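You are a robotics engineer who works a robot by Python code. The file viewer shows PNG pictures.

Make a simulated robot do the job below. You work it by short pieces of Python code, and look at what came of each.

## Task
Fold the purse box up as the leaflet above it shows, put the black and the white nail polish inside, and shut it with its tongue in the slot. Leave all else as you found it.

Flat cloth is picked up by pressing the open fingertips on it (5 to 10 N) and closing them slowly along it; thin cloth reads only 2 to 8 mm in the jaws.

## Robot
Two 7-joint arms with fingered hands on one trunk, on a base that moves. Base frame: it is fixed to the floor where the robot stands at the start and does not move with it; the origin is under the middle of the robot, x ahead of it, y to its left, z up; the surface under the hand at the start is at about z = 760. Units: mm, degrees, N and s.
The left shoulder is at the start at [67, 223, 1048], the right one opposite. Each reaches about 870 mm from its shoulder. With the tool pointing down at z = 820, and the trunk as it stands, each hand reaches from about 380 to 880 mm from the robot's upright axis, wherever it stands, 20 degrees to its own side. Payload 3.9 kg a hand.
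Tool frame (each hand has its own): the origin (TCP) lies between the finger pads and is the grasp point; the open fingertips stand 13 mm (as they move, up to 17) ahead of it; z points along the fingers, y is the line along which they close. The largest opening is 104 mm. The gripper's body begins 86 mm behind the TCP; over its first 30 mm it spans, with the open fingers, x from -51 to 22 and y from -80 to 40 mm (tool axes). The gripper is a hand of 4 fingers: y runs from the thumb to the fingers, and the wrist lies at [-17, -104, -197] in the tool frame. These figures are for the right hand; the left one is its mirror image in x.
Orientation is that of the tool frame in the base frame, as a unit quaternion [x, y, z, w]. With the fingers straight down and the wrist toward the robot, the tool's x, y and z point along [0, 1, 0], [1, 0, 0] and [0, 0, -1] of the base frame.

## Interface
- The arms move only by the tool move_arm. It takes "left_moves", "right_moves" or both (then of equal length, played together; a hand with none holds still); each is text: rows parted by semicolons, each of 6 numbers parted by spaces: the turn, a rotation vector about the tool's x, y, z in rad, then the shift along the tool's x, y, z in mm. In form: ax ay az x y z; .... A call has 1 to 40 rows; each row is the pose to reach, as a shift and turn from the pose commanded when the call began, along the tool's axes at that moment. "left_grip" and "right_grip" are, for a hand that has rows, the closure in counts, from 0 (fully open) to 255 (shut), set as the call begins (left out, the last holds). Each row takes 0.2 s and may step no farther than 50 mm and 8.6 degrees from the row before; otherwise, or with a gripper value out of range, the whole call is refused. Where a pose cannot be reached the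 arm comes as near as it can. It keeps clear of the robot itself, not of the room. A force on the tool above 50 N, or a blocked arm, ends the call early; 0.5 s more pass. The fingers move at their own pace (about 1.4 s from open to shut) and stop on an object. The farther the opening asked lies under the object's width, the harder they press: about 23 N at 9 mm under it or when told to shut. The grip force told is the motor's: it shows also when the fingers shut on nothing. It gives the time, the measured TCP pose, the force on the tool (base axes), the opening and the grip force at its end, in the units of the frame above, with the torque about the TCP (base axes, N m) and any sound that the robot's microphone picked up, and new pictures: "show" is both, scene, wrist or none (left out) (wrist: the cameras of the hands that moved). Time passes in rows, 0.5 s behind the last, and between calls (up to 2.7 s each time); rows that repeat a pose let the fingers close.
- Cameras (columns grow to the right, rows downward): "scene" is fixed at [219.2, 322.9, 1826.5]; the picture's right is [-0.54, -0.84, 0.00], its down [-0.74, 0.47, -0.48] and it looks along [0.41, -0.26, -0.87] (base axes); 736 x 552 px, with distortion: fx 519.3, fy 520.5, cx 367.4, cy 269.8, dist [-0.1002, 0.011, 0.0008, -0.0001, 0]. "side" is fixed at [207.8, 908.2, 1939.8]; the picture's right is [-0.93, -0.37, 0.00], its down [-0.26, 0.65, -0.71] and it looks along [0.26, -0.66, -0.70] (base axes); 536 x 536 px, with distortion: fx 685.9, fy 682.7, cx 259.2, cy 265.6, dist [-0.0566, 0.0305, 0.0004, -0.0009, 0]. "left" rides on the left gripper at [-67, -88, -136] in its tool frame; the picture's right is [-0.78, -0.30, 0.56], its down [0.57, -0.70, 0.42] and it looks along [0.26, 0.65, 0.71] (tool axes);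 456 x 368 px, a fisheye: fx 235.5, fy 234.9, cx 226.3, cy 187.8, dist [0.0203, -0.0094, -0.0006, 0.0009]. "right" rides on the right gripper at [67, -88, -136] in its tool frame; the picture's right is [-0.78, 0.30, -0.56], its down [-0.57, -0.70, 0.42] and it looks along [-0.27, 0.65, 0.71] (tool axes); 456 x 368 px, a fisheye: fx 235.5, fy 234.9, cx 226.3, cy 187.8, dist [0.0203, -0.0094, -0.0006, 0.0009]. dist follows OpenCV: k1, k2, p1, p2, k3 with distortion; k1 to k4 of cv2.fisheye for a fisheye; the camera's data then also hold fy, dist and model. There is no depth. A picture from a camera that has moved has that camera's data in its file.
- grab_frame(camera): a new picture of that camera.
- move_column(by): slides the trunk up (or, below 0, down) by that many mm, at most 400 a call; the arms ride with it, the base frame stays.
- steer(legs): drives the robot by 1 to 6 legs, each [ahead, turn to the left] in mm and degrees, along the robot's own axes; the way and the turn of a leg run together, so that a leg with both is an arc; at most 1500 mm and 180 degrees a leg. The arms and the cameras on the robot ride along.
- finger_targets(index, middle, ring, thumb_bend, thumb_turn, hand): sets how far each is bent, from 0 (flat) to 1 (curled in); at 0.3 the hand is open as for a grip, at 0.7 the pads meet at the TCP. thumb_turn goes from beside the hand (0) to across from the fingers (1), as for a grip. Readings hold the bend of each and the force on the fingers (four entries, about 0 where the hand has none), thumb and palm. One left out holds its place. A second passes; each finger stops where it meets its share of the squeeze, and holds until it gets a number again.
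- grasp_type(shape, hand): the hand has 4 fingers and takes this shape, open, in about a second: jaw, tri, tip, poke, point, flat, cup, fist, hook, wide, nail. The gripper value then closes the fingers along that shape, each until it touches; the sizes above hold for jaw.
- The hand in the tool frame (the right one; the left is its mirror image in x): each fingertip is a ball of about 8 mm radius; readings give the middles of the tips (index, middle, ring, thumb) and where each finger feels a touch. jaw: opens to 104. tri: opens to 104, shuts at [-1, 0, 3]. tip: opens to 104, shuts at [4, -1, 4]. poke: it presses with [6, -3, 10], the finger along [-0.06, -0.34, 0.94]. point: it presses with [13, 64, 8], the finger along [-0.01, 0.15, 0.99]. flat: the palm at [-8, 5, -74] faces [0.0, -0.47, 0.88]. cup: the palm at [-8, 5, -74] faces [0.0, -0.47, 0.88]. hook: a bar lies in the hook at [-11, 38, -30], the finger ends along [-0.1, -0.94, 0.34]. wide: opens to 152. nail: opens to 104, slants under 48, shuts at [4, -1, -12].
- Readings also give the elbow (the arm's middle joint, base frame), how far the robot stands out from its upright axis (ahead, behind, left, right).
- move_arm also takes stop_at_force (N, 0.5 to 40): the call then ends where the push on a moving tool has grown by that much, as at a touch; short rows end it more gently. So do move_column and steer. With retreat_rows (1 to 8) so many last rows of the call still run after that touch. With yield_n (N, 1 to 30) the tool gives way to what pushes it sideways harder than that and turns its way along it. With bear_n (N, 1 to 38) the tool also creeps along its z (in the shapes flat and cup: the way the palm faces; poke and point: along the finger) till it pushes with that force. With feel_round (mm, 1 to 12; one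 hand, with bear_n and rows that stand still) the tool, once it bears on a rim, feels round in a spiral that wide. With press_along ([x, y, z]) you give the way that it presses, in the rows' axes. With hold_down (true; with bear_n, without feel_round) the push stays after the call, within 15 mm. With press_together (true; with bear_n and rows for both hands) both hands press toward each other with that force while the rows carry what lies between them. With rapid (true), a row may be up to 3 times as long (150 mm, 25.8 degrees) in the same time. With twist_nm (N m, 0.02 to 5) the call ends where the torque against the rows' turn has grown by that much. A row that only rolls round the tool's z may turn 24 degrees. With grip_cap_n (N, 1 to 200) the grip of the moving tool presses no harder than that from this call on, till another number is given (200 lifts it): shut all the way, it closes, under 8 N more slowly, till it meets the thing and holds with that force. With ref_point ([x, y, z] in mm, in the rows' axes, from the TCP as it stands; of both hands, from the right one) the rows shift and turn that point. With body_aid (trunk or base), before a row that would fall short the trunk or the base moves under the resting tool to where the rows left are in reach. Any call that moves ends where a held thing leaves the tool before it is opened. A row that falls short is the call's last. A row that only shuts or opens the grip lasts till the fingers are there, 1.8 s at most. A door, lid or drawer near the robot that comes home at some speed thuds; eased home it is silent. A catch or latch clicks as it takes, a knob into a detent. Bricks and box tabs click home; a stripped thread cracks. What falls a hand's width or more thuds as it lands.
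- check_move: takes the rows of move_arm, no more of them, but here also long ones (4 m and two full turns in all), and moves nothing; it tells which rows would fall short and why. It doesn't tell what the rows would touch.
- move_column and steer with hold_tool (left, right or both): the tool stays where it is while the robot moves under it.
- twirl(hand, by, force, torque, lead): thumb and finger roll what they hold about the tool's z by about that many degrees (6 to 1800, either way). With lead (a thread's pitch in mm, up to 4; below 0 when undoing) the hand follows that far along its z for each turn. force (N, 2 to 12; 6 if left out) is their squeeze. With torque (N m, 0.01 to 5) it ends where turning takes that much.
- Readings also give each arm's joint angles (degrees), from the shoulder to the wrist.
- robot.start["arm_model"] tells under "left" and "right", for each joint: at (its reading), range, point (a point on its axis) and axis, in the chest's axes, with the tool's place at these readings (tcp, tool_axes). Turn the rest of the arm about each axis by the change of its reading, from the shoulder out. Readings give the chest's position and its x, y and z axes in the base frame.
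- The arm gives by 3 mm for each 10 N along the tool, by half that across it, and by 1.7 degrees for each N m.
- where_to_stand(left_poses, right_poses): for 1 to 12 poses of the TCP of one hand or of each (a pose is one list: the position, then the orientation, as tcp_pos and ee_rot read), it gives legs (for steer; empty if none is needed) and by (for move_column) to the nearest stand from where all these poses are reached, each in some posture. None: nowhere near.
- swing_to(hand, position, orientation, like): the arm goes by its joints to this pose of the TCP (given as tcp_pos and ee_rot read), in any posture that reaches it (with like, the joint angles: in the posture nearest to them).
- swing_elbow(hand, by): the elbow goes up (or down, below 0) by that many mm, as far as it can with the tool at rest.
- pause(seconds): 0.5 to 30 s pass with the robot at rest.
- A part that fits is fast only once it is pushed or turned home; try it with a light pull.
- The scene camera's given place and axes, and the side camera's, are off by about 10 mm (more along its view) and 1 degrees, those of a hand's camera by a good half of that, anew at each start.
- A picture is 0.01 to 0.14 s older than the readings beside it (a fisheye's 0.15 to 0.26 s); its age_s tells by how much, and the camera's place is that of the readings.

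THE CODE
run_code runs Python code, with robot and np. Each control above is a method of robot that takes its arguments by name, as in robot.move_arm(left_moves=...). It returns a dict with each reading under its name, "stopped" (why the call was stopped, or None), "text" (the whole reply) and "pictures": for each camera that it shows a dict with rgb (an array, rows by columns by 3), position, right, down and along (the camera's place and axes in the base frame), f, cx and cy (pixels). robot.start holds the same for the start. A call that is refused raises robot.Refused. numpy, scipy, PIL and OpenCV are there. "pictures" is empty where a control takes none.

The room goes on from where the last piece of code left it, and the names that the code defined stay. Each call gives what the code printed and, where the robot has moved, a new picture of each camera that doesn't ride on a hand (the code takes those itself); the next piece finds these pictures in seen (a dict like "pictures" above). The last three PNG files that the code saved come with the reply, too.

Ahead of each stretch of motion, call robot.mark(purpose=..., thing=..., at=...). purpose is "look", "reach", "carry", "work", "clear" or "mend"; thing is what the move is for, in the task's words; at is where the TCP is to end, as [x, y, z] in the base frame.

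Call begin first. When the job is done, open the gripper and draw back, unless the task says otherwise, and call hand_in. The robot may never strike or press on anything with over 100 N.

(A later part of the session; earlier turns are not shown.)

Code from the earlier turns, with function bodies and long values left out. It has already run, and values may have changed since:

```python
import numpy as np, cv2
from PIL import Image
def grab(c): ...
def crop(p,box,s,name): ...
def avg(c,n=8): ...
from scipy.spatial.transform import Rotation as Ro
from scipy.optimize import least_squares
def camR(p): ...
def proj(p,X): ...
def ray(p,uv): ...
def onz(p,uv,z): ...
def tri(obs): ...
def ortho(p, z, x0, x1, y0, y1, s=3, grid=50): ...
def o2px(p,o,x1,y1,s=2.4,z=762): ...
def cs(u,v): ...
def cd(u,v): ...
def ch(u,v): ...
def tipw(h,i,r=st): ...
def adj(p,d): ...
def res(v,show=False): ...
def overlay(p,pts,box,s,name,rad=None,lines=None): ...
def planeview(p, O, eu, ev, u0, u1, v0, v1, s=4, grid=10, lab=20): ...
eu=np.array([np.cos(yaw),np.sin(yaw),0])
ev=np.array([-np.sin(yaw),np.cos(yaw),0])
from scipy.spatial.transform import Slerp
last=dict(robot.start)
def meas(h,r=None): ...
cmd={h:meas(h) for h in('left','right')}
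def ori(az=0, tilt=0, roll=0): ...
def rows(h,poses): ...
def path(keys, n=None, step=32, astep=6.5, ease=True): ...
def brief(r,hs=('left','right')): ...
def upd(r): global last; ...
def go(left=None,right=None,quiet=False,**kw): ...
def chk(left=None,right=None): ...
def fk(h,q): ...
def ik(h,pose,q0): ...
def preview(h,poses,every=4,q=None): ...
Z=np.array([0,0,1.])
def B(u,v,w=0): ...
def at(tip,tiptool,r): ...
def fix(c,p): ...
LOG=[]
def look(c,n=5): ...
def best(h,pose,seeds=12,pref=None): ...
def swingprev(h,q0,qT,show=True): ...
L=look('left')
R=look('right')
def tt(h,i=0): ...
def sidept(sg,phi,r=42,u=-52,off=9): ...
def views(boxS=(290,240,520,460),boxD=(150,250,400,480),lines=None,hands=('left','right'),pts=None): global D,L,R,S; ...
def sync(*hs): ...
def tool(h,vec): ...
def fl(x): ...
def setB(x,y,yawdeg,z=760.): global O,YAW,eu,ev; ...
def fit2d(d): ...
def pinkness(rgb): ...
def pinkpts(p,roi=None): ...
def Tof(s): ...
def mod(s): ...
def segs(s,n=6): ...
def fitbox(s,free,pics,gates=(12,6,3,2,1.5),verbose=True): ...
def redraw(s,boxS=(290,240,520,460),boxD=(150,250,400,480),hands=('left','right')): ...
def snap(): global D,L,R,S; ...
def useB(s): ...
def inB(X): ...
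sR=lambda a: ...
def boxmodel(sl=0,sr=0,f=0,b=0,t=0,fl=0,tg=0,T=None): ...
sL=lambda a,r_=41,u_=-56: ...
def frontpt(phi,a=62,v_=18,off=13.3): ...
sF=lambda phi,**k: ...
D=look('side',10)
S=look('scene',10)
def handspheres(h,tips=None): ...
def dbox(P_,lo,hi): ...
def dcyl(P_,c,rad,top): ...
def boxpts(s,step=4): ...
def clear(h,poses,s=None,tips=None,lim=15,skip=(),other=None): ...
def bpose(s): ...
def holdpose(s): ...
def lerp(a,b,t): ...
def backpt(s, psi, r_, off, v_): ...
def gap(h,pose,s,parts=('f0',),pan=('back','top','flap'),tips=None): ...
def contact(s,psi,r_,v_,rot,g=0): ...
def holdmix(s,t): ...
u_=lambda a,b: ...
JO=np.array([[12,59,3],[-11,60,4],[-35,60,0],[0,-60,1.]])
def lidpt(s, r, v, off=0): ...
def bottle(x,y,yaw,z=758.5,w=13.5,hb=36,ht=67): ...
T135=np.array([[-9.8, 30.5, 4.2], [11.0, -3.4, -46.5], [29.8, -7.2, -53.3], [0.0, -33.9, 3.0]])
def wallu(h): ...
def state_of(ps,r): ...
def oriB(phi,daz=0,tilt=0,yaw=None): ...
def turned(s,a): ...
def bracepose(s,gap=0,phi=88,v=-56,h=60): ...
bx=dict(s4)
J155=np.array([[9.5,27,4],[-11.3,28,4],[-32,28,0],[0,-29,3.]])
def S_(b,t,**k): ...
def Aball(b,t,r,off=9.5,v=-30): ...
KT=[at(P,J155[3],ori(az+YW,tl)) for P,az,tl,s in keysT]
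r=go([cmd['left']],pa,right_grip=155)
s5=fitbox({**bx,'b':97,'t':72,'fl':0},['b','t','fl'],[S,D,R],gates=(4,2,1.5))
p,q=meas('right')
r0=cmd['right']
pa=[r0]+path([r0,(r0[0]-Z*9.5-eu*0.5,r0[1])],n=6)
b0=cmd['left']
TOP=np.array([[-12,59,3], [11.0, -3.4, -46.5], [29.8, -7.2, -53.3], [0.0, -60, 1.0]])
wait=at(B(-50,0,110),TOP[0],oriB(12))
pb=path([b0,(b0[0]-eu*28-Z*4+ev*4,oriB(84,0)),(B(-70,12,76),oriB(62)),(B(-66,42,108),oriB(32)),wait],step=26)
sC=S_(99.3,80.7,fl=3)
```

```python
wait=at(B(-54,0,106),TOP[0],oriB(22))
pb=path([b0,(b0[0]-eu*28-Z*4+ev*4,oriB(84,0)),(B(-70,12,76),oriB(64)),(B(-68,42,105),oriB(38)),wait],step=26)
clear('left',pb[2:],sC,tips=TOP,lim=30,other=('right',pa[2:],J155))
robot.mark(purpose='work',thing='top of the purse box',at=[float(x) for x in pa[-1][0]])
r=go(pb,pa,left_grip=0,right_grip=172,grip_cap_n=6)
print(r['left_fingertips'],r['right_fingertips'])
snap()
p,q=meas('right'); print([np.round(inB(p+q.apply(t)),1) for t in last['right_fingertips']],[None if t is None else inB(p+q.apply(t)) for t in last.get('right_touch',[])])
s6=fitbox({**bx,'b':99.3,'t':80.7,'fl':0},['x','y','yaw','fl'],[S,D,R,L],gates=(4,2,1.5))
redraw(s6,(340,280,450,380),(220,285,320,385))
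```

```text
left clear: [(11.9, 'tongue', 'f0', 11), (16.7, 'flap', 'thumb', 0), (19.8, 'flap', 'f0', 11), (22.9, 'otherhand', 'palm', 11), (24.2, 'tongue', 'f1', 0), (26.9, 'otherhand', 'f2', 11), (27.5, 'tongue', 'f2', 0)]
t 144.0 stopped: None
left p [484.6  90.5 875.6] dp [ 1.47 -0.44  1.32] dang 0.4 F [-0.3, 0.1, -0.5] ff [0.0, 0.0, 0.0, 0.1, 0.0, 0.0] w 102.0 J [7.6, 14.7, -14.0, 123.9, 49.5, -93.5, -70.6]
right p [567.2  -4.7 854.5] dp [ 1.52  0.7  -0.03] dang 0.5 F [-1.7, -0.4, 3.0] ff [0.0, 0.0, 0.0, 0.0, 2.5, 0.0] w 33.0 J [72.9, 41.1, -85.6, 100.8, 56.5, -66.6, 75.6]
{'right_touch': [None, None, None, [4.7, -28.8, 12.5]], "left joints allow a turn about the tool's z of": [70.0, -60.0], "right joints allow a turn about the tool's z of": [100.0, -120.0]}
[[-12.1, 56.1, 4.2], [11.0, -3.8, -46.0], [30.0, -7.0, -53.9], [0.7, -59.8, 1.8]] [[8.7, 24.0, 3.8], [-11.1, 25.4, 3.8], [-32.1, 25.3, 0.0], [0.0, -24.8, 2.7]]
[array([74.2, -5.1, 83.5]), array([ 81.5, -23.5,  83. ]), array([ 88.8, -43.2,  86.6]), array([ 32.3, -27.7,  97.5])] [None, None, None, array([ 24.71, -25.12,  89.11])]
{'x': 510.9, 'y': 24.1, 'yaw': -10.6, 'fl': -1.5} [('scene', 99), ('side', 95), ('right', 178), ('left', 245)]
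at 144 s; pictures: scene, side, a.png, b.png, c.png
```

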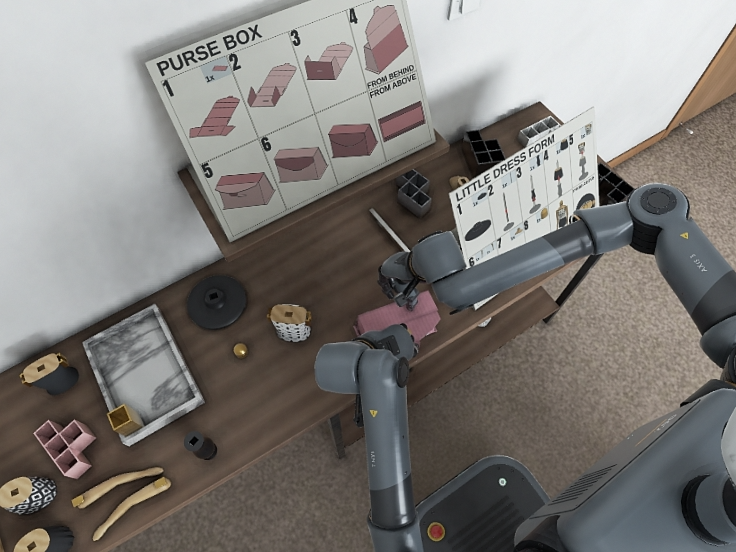

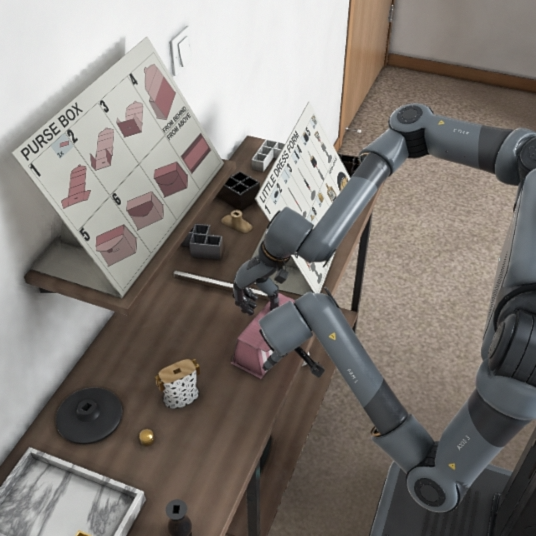

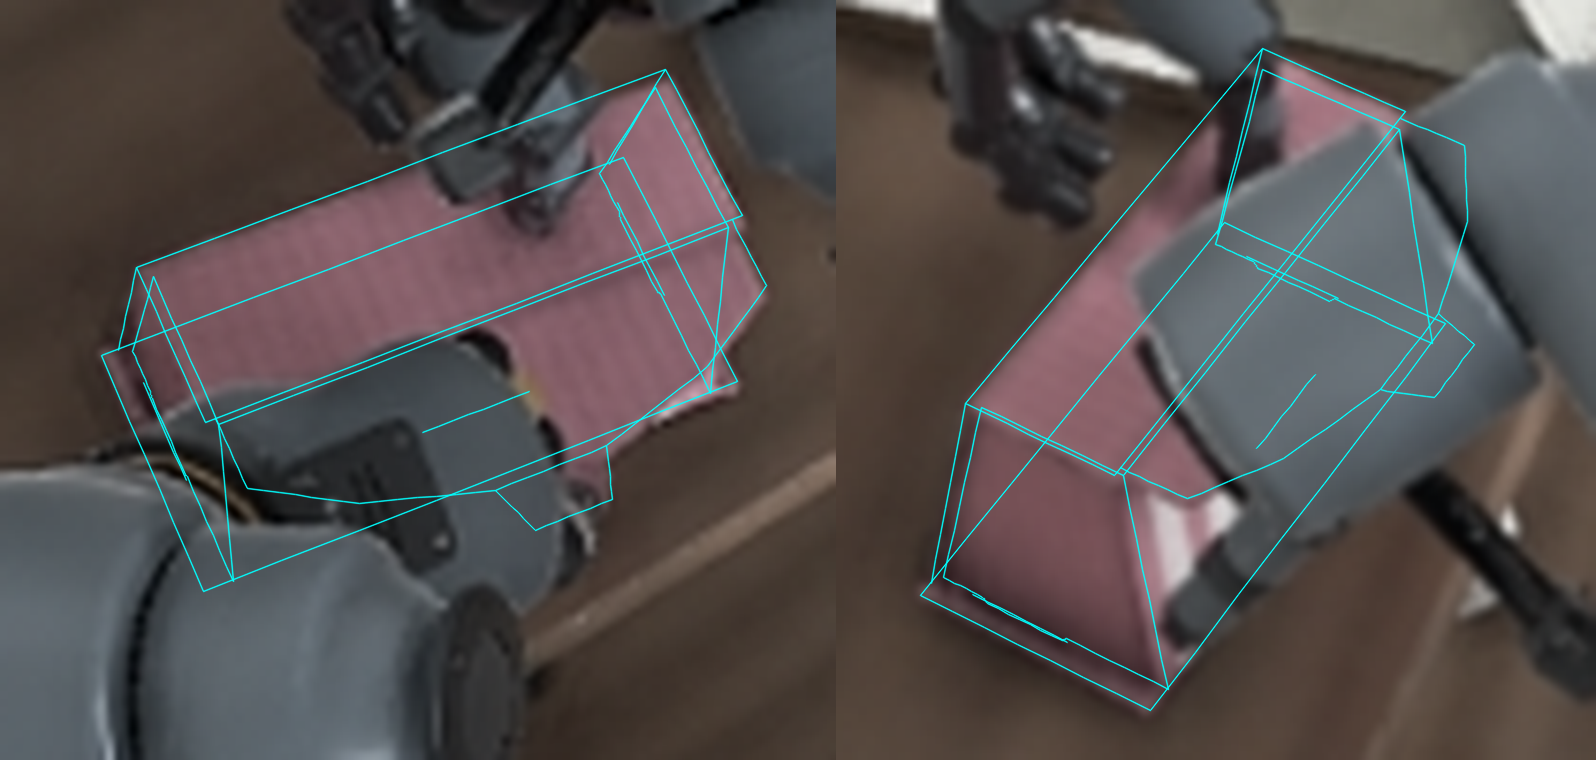

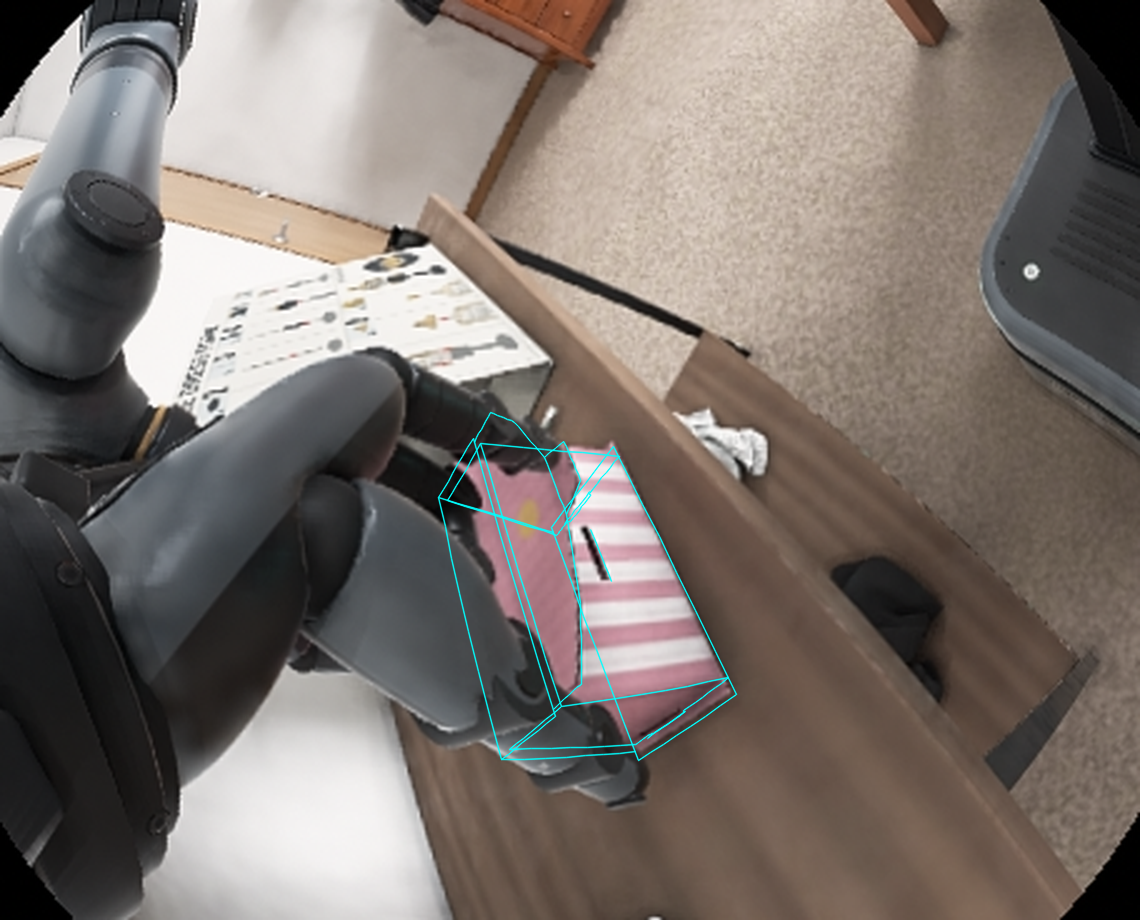

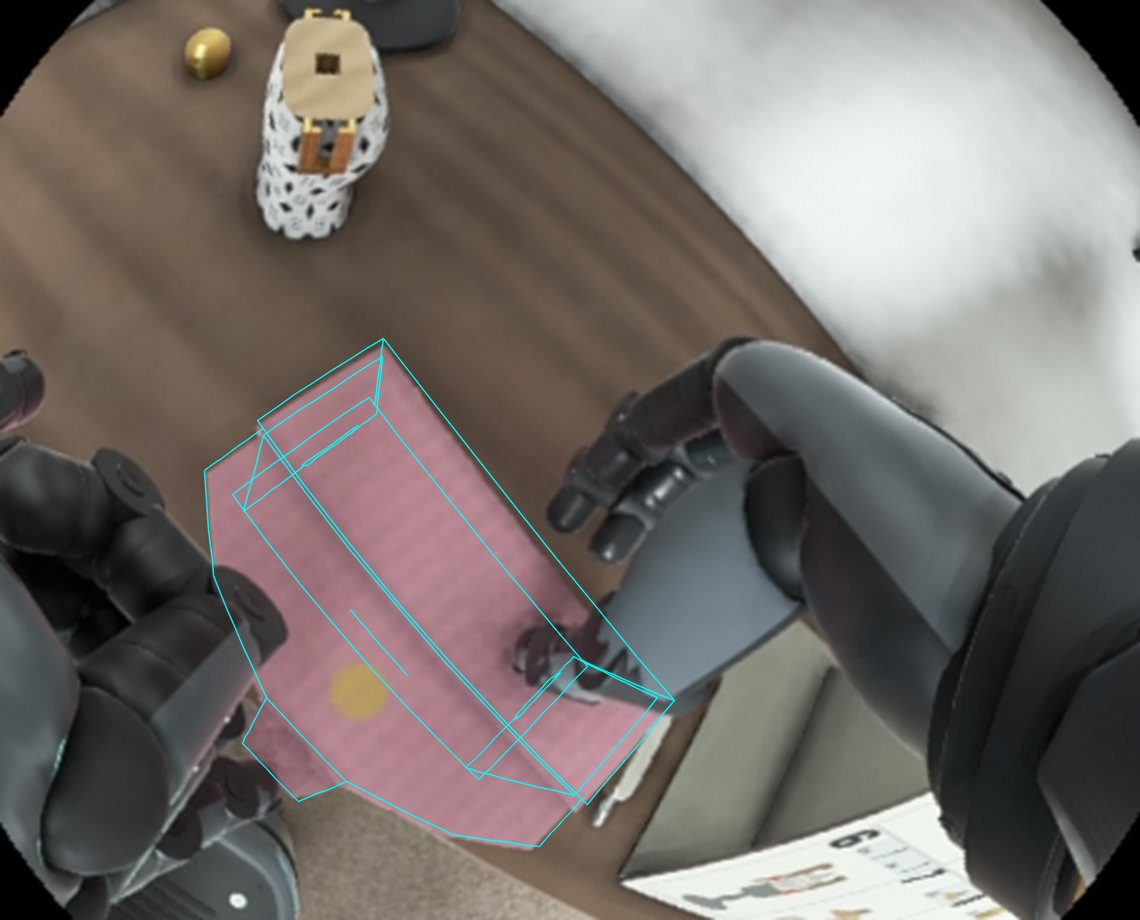

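```python
Ds=[p for p in LOG if p['name']=='side']; Ss=[p for p in LOG if p['name']=='scene']
Dp=[p for p in Ds if p is not D]; print(len(Ds),len(Ss))
def cr(p,box,s): 
    return np.array(Image.fromarray(p['rgb']).crop(box).resize(((box[2]-box[0])*s,(box[3]-box[1])*s),Image.LANCZOS))
def grid(im,n=50):
    im=im.copy()
    for x in range(0,im.shape[1],n):
        for y in range(0,im.shape[0],n): cv2.circle(im,(x,y),1,(0,255,255),-1)
    return im
# pictures of the last three snaps (two side entries per snap)
Image.fromarray(np.hstack([grid(cr(p,(222,325,282,390),9)) for p in (Ds[-5],Ds[-3],Ds[-1])])).save('a.png')
print({k:v for k,v in last.items() if 'force' in k or 'torque' in k})
```

```text
88 88
{'left_wrist_force': [-0.3, 0.1, -0.5], 'left_ft_torque': [0.01, 0.02, -0.02], 'left_gripper_force': 0.1, 'left_finger forces': [0.0, 0.0, 0.0, 0.1, 0.0, 0.0], 'right_wrist_force': [-1.7, -0.4, 3.0], 'right_ft_torque': [0.0, 0.04, 0.05], 'right_gripper_force': 0.0, 'right_finger forces': [0.0, 0.0, 0.0, 0.0, 2.5, 0.0], 'left_mean force': [0.09, 0.29, 0.05], 'right_mean force': [0.19, -0.02, 0.04]}
at 144 s; pictures: a.png
```

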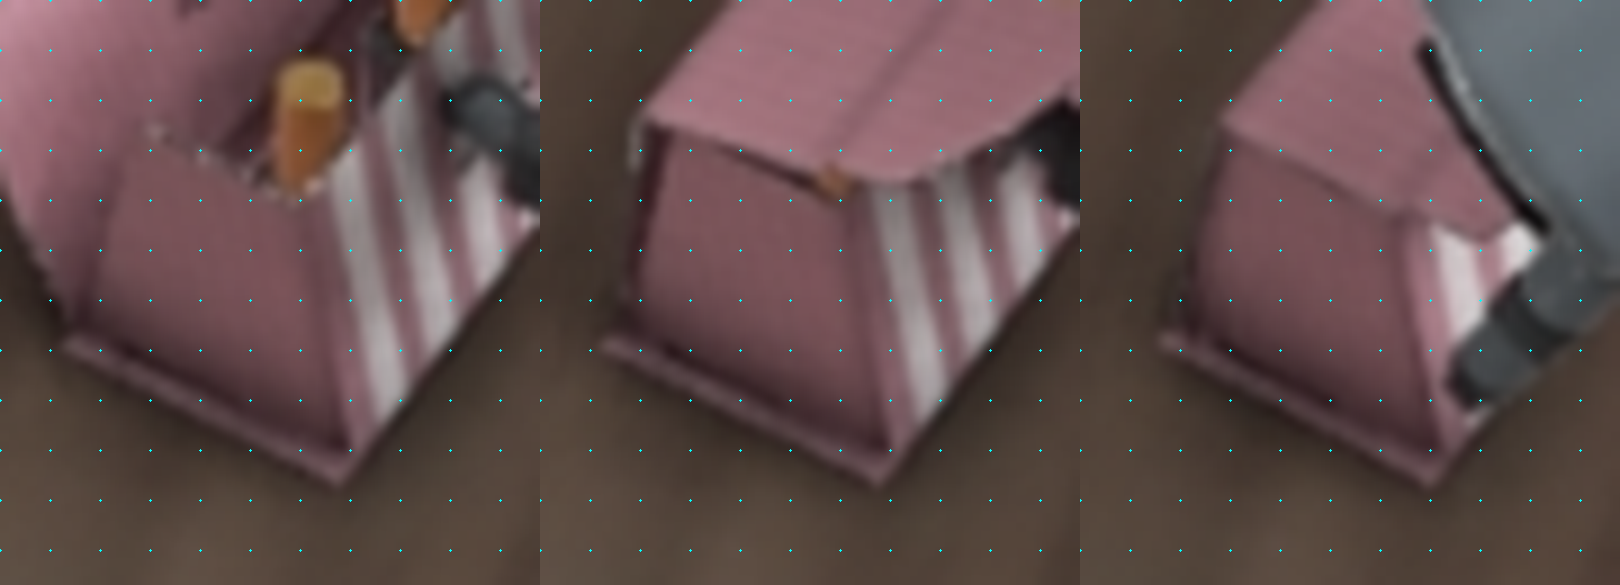

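```python
def simfold(P,ratio=0.2,mu=0.6,el=33,My=95.,Rr=9.,d0=0.,th0=0.,rest0=None,Lt=14.,n_per=14):
    # P: list of (a,n,phi): ball centre from the tongue crease of the level flap (a outward, n down), shaft lean phi
    d,th=np.radians(d0),np.radians(th0); rd,rt=(d,th) if rest0 is None else np.radians(rest0)
    e=np.radians(el); kd,kt=My/e,My*ratio/e; kc=30.; out=[]; anc={}
    P=np.array(P,float); seq=[]
    for A,Bq in zip(P[:-1],P[1:]):
        m=max(2,int(np.hypot(*(Bq-A)[:2])*n_per+abs(Bq[2]-A[2])*4))
        seq+=[(A+(Bq-A)*t,t==1) for t in np.linspace(0,1,m+1)[1:]]
    ft=0.; prev=None
    for (a,n,ph),key in seq:
        c=np.array([46+a,n]); ax=np.array([np.sin(np.radians(ph)),-np.cos(np.radians(ph))])
        dc=np.zeros(2) if prev is None else c-prev; prev=c
        for it in range(12):
            K=46*np.array([np.cos(d),np.sin(d)]); et=np.array([np.cos(d+th),np.sin(d+th)])
            ss=np.linspace(-12,Lt,53); Q=np.where(ss[:,None]<0,K+ss[:,None]*K/46,K+ss[:,None]*et)
            l=np.clip((Q-c)@ax,0,45); V=Q-c-l[:,None]*ax; ds=np.linalg.norm(V,axis=1); i=ds.argmin(); pen=Rr-ds[i]
            Jd=np.array([-Q[i,1],Q[i,0]]); Jt=np.array([-(Q[i]-K)[1],(Q[i]-K)[0]]) if ss[i]>0 else np.zeros(2); Jm=np.c_[Jd,Jt]
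            nn=V[i]/ds[i]; tt_=np.array([-nn[1],nn[0]]); N=max(pen,0)*kc
            ft=np.clip(ft+(kc*(dc@tt_) if it==0 else 0),-mu*N,mu*N)
            g=Jm.T@(N*nn+ft*tt_)-np.array([kd*(d-rd),kt*(th-rt)])
            H=np.diag([kd,kt])*3+(kc*(np.outer(Jm.T@nn,Jm.T@nn)+(np.outer(Jm.T@tt_,Jm.T@tt_) if abs(ft)<mu*N*.999 else 0)) if pen>0 else 0)
            dq=np.linalg.solve(H,g); dq*=min(1,0.15/max(np.linalg.norm(Jm@dq),abs(dq[0])*46,abs(dq[1])*14,1e-9))
            d+=dq[0]; th+=dq[1]; ft=np.clip(ft-kc*((Jm@dq)@tt_),-mu*N,mu*N)
            rd=np.clip(rd,d-e,d+e); rt=np.clip(rt,th-e,th+e)
        if key: out.append((round(np.degrees(d)),round(np.degrees(th)),round(N,1)))
    return out,round(np.degrees(rd)),round(np.degrees(rt))
PA=[(14,-11,20),(14,-2,20),(12,7,20),(8,15,20),(2,21,22),(-4,21,28),(-6,18,36)]
PB=[(17,-11,20),(16,-3,20),(13,4,20),(8,10,20),(2,15,22),(-3,17,28),(-6,16,36)]
PC=[(12,-11,20),(11,2,20),(8,14,20),(3,24,20),(-3,28,22),(-8,24,28),(-8,18,36)]
for nm,P in (('A',PA),('B',PB),('C',PC)):
    for ratio in (0.2,0.35):
        for mu in (0.15,0.8):
            print(nm,ratio,mu,simfold(P,ratio,mu,n_per=6))
```

```text
A 0.2 0.15 ([(5, 6, np.float64(0.3)), (13, 12, np.float64(0.7)), (22, 17, np.float64(1.3)), (32, 14, np.float64(2.0)), (38, 0, np.float64(2.1)), (36, 0, np.float64(2.1))], 5, 0)
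A 0.2 0.8 ([(5, 6, np.float64(0.3)), (14, 11, np.float64(0.6)), (22, 20, np.float64(1.7)), (32, 15, np.float64(2.5)), (38, 0, np.float64(2.1)), (36, 0, np.float64(2.1))], 5, 0)
A 0.35 0.15 ([(6, 4, np.float64(0.3)), (14, 8, np.float64(0.7)), (23, 10, np.float64(1.3)), (33, 9, np.float64(1.9)), (38, 0, np.float64(2.1)), (36, 0, np.float64(2.1))], 5, 0)
A 0.35 0.8 ([(6, 4, np.float64(0.3)), (14, 7, np.float64(0.7)), (23, 11, np.float64(1.4)), (33, 10, np.float64(2.1)), (38, 0, np.float64(2.1)), (36, 0, np.float64(2.1))], 5, 0)
B 0.2 0.15 ([(4, 5, np.float64(0.2)), (10, 11, np.float64(0.5)), (18, 12, np.float64(1.1)), (27, 7, np.float64(1.7)), (33, 0, np.float64(2.1)), (34, 0, np.float64(2.3))], 1, 0)
B 0.2 0.8 ([(4, 5, np.float64(0.2)), (10, 12, np.float64(0.6)), (18, 14, np.float64(1.2)), (27, 8, np.float64(1.8)), (33, 0, np.float64(2.0)), (34, 0, np.float64(2.3))], 1, 0)
B 0.35 0.15 ([(5, 3, np.float64(0.2)), (11, 7, np.float64(0.6)), (19, 7, np.float64(1.1)), (27, 5, np.float64(1.6)), (33, 0, np.float64(2.1)), (34, 0, np.float64(2.3))], 1, 0)
B 0.35 0.8 ([(5, 3, np.float64(0.3)), (11, 7, np.float64(0.6)), (19, 8, np.float64(1.2)), (27, 5, np.float64(1.7)), (33, 0, np.float64(2.0)), (34, 0, np.float64(2.3))], 1, 0)
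C 0.2 0.15 ([(10, 8, np.float64(0.5)), (21, 15, np.float64(1.2)), (33, 19, np.float64(2.0)), (42, 11, np.float64(2.0)), (44, 0, np.float64(2.2)), (38, 0, np.float64(1.9))], 11, 0)
C 0.2 0.8 ([(10, 8, np.float64(0.5)), (22, 13, np.float64(1.0)), (33, 16, np.float64(1.6)), (42, 12, np.float64(2.3)), (44, 0, np.float64(2.2)), (38, 0, np.float64(1.9))], 11, 0)
C 0.35 0.15 ([(10, 5, np.float64(0.5)), (22, 9, np.float64(1.2)), (34, 12, np.float64(1.8)), (43, 7, np.float64(2.0)), (44, 0, np.float64(2.2)), (38, 0, np.float64(1.9))], 11, 0)
C 0.35 0.8 ([(10, 5, np.float64(0.5)), (22, 9, np.float64(1.1)), (34, 10, np.float64(1.6)), (42, 7, np.float64(2.1)), (44, 0, np.float64(2.2)), (38, 0, np.float64(1.9))], 11, 0)
at 144 s; pictures: none, as the robot has not moved
```

```python
Lh=look('left',10); Rh=look('right',10)
s6=fitbox({**bx,'x':513,'y':25,'b':99.3,'t':80.7,'fl':0},['x','y','yaw','b','t','fl'],[S,D,Rh,Lh],gates=(3,2,1.5))
overlay(Lh,[meas('left')[0]+meas('left')[1].apply(t) for t in last['left_fingertips']],(170,140,310,320),6,'a.png',8,mod(s6))
overlay(Rh,[meas(h)[0]+meas(h)[1].apply(t) for h in ('left','right') for t in last[h+'_fingertips']],(60,120,290,360),5,'b.png',8,mod(s6))
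crop(Lh,(170,140,310,320),6,'c.png')
```

```text
{'x': 512.4, 'y': 23.3, 'yaw': -11.5, 'b': 101.5, 't': 81.2, 'fl': -7.2} [('scene', 114), ('side', 92), ('right', 433), ('left', 271)]
at 144 s; pictures: a.png, b.png, c.png
```

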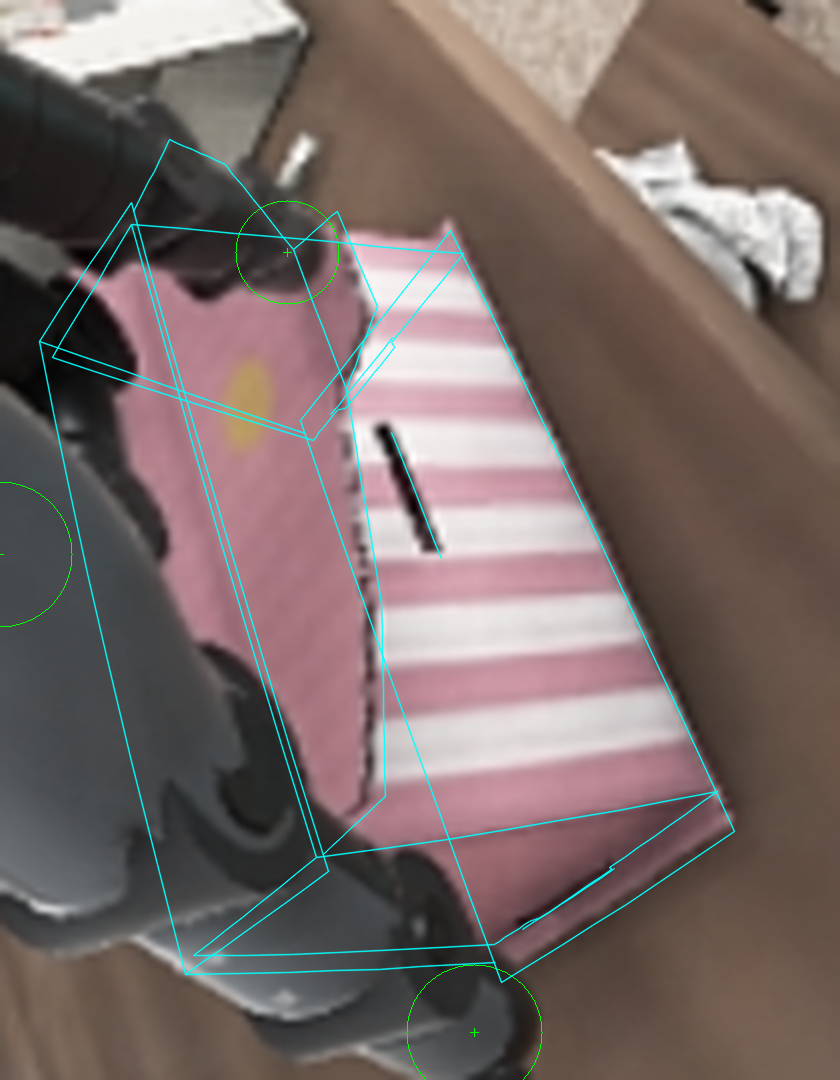

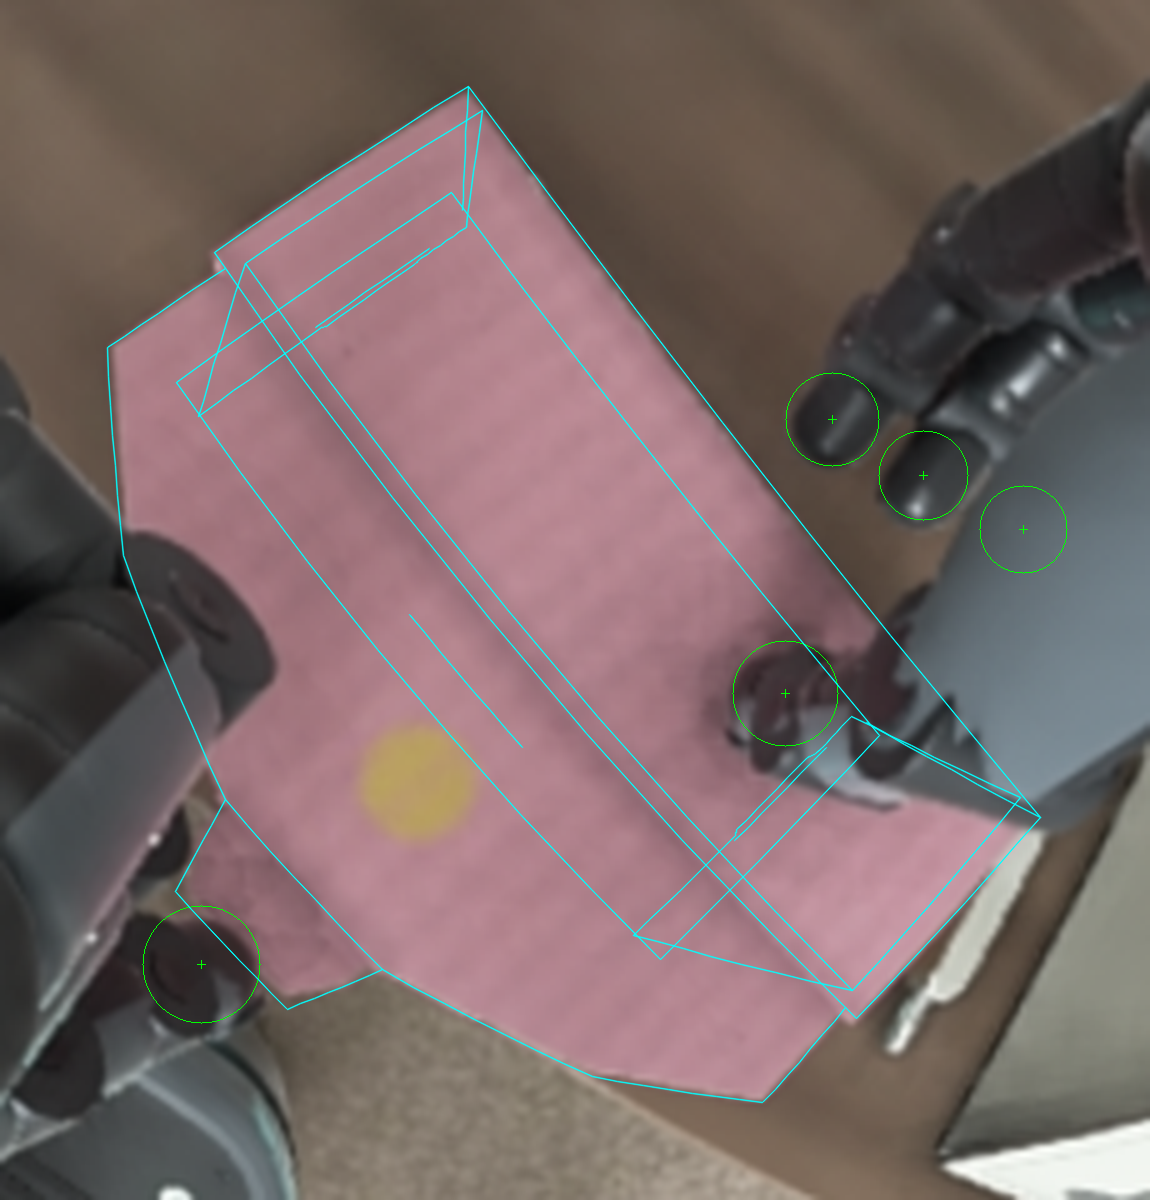

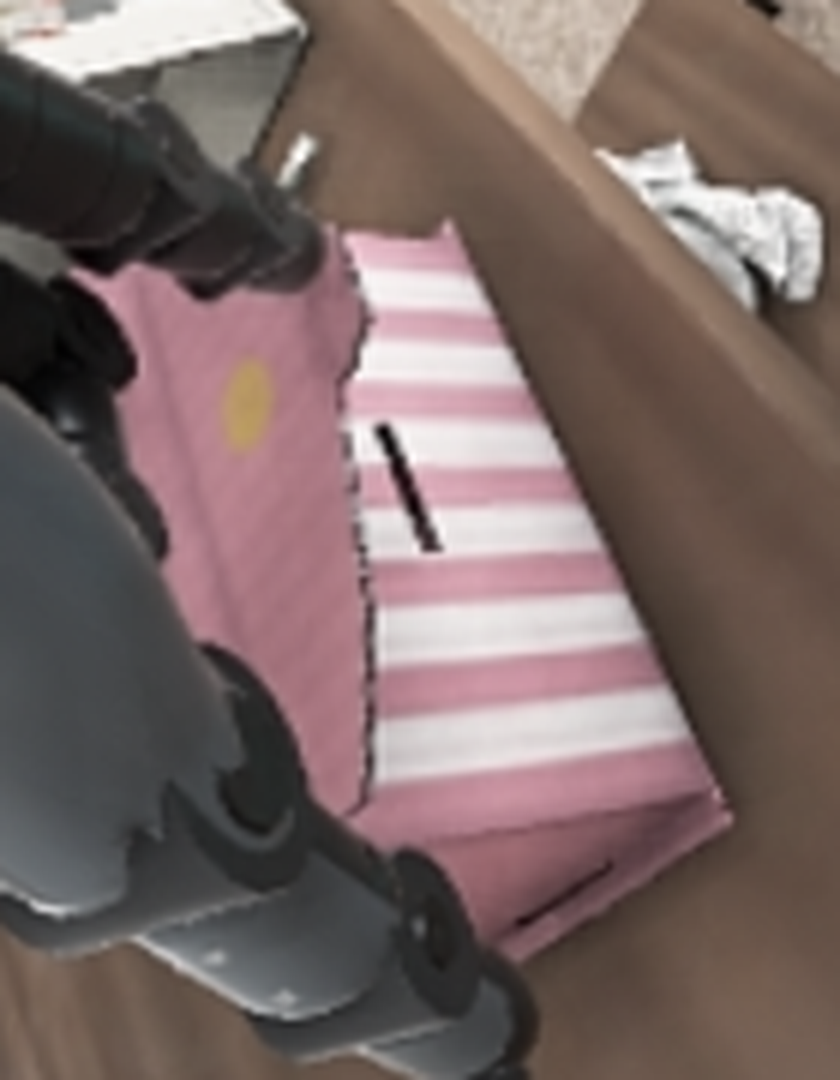

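```python
bx=dict(s6); useB(bx); YW=bx['yaw']
for nm,a,b in (('dot',(143.4,276.4),(211.3,207.5)),('corner',(81.4,189.4),(231.3,272.5)),('root',(105,280),(227.2,204.2)),('tip',(95.2,298),(232,193))):
    try:
        o=tri([(Rh,np.array(a)-.5),(Lh,np.array(b)-.5)])
    except Exception as e:
        print(e); break
    print(nm,inB(o[0] if isinstance(o,tuple) else o),o[1] if isinstance(o,tuple) else '')
print([np.round(inB(x),1) for x in mod(bx)[-1]],[np.round(inB(x),1) for x in mod(bx)[-2]])
p,q=meas('right'); print([np.round(inB(p+q.apply(t)),1) for t in last['right_fingertips']],inB(p+q.apply(last['right_touch'][3])))
```

```text
(obs)
dot [-12.13   1.02  91.61] [array([-0. , -0.2]), array([ 0. , -0.1])]
corner [-9.42 74.45 90.86] [array([-0. , -0.3]), array([ 0. , -0.2])]
root [-34.58  15.75  90.54] [array([0. , 0.3]), array([0. , 0.2])]
tip [-47.49  11.77  91.85] [array([-0.1, -1.2]), array([-0.1, -0.9])]
[array([-34.4,  16. ,  90. ]), array([-48.4,  11. ,  91.1]), array([-48.4, -11. ,  91.1]), array([-34.4, -16. ,  90. ])] [array([11.4, 75. , 86.4]), array([-9.5, 75. , 88. ]), array([-24.4,  50. ,  89.2]), array([-34.4,  16. ,  90. ]), array([-34.4, -16. ,  90. ]), array([-24.4, -50. ,  89.2]), array([ -9.5, -75. ,  88. ]), array([ 11.4, -75. ,  86.4])]
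[array([77.4, -1.1, 83.5]), array([ 85.1, -19.4,  83. ]), array([ 92.8, -38.9,  86.6]), array([ 36. , -24.6,  97.5])] [ 28.34 -22.2   89.11]
at 144 s; pictures: none, as the robot has not moved
```

```python
T155=np.array([[-9.5,27,4.2],[11.0,-3.4,-46.5],[29.8,-7.2,-53.3],[0.3,-29,3.]])
def pose2(th,ix,pitch,tips=T155,r0=None):
    # th: thumb ball (u,v,h); ix: index ball (u,h); pitch: elevation of tool z
    d=tips[0]-tips[3]; r0=r0 or oriB(80,-30)
    def f(x):
        r=Ro.from_rotvec(x)*r0; w=r.apply(d); return [w@eu-(ix[0]-th[0]),w[2]-(ix[1]-th[2]),60*(r.apply([0,0,1])[2]-np.sin(np.radians(pitch)))]
    r=Ro.from_rotvec(least_squares(f,np.zeros(3)).x)*r0
    return at(B(*th),tips[3],r)
uc,hf=-34.5,89.
st0=pose2((uc+17,45,hf-13.5),(uc-11,hf+13),-14)
print([np.round(inB(st0[0]+st0[1].apply(t)),1) for t in T155],np.round(st0[1].as_matrix(),2))
b0=cmd['left']
mid=Slerp([0,1],Ro.concatenate([b0[1],st0[1]]))
pb=path([b0,at(B(-62,0,108),(T155[0]+TOP[0])/2,mid(.35)),at(B(-74,1,104),T155[0],mid(.85)),(st0[0]-eu*16,st0[1]),st0],step=14)
print(len(pb))
sC={**bx,'t':80,'fl':-1.5}
clear('left',pb[4:],sC,tips=T155,lim=22,other=('right',[cmd['right']],J155)); clear('left',pb[:6],sC,tips=TOP,lim=22)
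chk(left=pb); q=preview('left',pb)
fold=[pose2((uc+17,45,hf-11.5),(uc-a,hf-n),-14) for a,n in ((11.5,-9),(14,-4),(14.5,2),(13,8),(10,12))]
print([np.round(inB(p+r.apply(T155[0])),1) for p,r in fold]); clear('left',fold,[{**sC,'tg':t} for t in (0,22,48,72,92)],tips=T155,lim=20,other=('right',[cmd['right']],J155)); preview('left',fold,q=q);
```

```text
[array([-45.5,   3.2, 102. ]), array([-57.4,  63.9, 111.2]), array([-50. ,  77.3, 124.7]), array([-17.5,  45. ,  75.5])] [[ 0.62 -0.54  0.57]
 [ 0.21 -0.58 -0.79]
 [ 0.75  0.61 -0.24]]
14
left clear: [(1.9, 'flap', 'thumb', 9), (4.7, 'tongue', 'f0', 9), (8.3, 'flap', 'f0', 9), (20.0, 'front', 'thumb', 9), (21.3, 'top', 'thumb', 9), (21.6, 'tongue', 'thumb', 6)]
left clear: [(9.7, 'tongue', 'f0', 0), (16.3, 'flap', 'f0', 0)]
every row is in reach
left fingertips at the last pose, as now bent (base frame): [[451.0, 18.0, 879.0], [469.0, 97.0, 872.0], [478.0, 109.0, 886.0], [519.0, 90.0, 818.0]]
0 [  6.  14. -13. 124.  51. -92. -73.] err 0.0 elb [130. 286. 910.] wr [ 440.  209. 1056.]
4 [ -3.  11.  -7. 125.  63. -84. -90.] err 0.0 elb [ 82. 273. 901.] wr [ 418.  244. 1004.]
8 [  -9.    3.    4.  114.   91.  -85. -120.] err 0.0 elb [ 53. 241. 898.] wr [404. 275. 903.]
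12 [  -2.    1.    9.   99.  101.  -90. -133.] err 0.0 elb [ 89. 233. 898.] wr [437. 276. 851.]
13 [  -1.    1.    9.   98.  101.  -90. -133.] err 0.0 elb [ 95. 233. 898.] wr [442. 275. 851.]
[array([-46. ,   0.3,  98. ]), array([-48.5,  -0.1,  93. ]), array([-49. ,  -1.4,  87. ]), array([-47.5,  -3.2,  81. ]), array([-44.5,  -5. ,  77. ])]
left clear: [(-0.1, 'flap', 'thumb', 4), (0.3, 'tongue', 'f0', 4), (4.4, 'flap', 'f0', 4)]
0 [  -3.    1.    7.  101.   98.  -88. -137.] err 0.0 elb [ 86. 232. 897.] wr [434. 272. 862.]
4 [  -8.    1.    1.  111.   84.  -82. -149.] err 0.0 elb [ 57. 231. 897.] wr [409. 255. 890.]
at 144 s; pictures: scene, side
```

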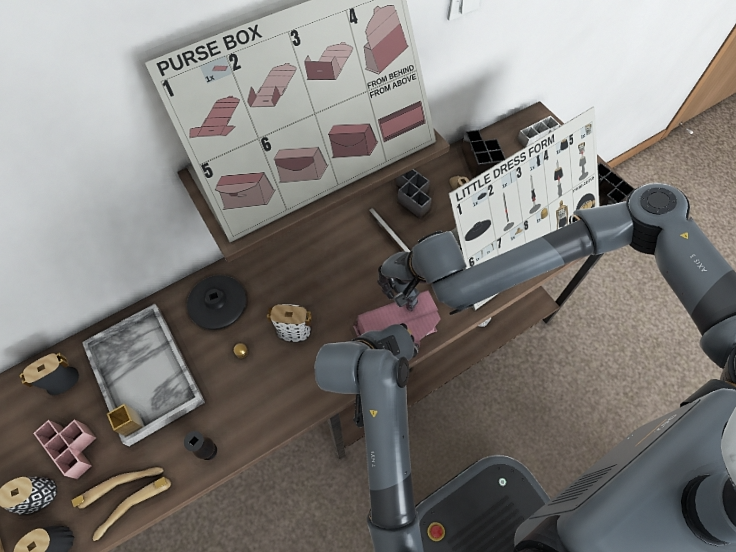

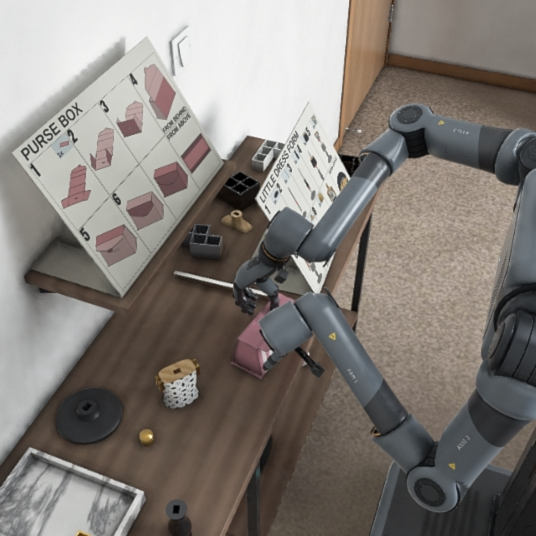

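```python
r0=cmd['right']
pa=path([r0,(r0[0]-eu*5,r0[1])],n=4)+path([(r0[0]-eu*5,r0[1]),(r0[0]-eu*5.3-Z*2,r0[1])],n=3)
robot.mark(purpose='reach',thing='tongue of the purse box',at=[float(x) for x in st0[0]])
r=go(pb,pa,left_grip=155,right_grip=186)
print(r['left_fingertips'],r['right_fingertips'])
snap()
def tips_in(h):
    p,q=meas(h); print(h,[np.round(inB(p+q.apply(t)),1) for t in last[h+'_fingertips']],[None if t is None else np.round(inB(p+q.apply(t)),1) for t in RL.get(h+'_touch',[])])
RL=r; tips_in('left'); tips_in('right')
s7=fitbox(bx,['x','y','yaw','t','fl'],[S,D,R,L],gates=(3,2,1.5))
redraw(s7,(340,280,450,380),(220,285,320,385))
```

```text
t 147.3 stopped: None
left p [484.4  55.6 856.4] dp [-2.23 -0.88  1.7 ] dang 0.5 F [0.6, 0.0, -0.4] ff [0.1, 0.1, 0.0, 0.0, 0.1, 0.0] w 41.0 J [-1.1, 12.7, -0.1, 97.6, 111.9, -80.6, -135.3]
right p [562.3  -4.7 855.1] dp [ 1.81 -0.36  2.57] dang 0.4 F [0.5, -1.6, 4.9] ff [0.0, 0.0, 0.0, 0.0, 5.2, 0.0] w 27.9 J [72.7, 41.4, -85.6, 101.8, 56.1, -66.9, 76.3]
{'right_touch': [None, None, None, [3.7, -26.9, 12.7]], "left joints allow a turn about the tool's z of": [340.0, -160.0], "right joints allow a turn about the tool's z of": [110.0, -120.0]}
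[[-9.3, 27.6, 4.1], [11.0, -3.8, -46.0], [30.0, -7.0, -53.9], [0.2, -28.9, 2.5]] [[8.5, 21.3, 4.6], [-11.3, 21.7, 3.9], [-31.2, 21.5, 0.9], [-0.4, -24.1, 2.8]]
left [array([-47.9,   1.7, 104.2]), array([-58.6,  62.8, 112.5]), array([-52. ,  76.4, 126.9]), array([-19.8,  43.8,  77.4])] []
right [array([70. , -3.2, 84.1]), array([ 77. , -21.7,  84.6]), array([ 84. , -40.3,  87.5]), array([ 31.9, -25.7,  97.8])] [None, None, None, array([ 25.6, -23.6,  89. ])]
{'x': 512.5, 'y': 23.7, 'yaw': -11.2, 't': 80.2, 'fl': -2.7} [('scene', 104), ('side', 112), ('right', 419), ('left', 438)]
at 147 s; pictures: scene, side, a.png, b.png, c.png
```

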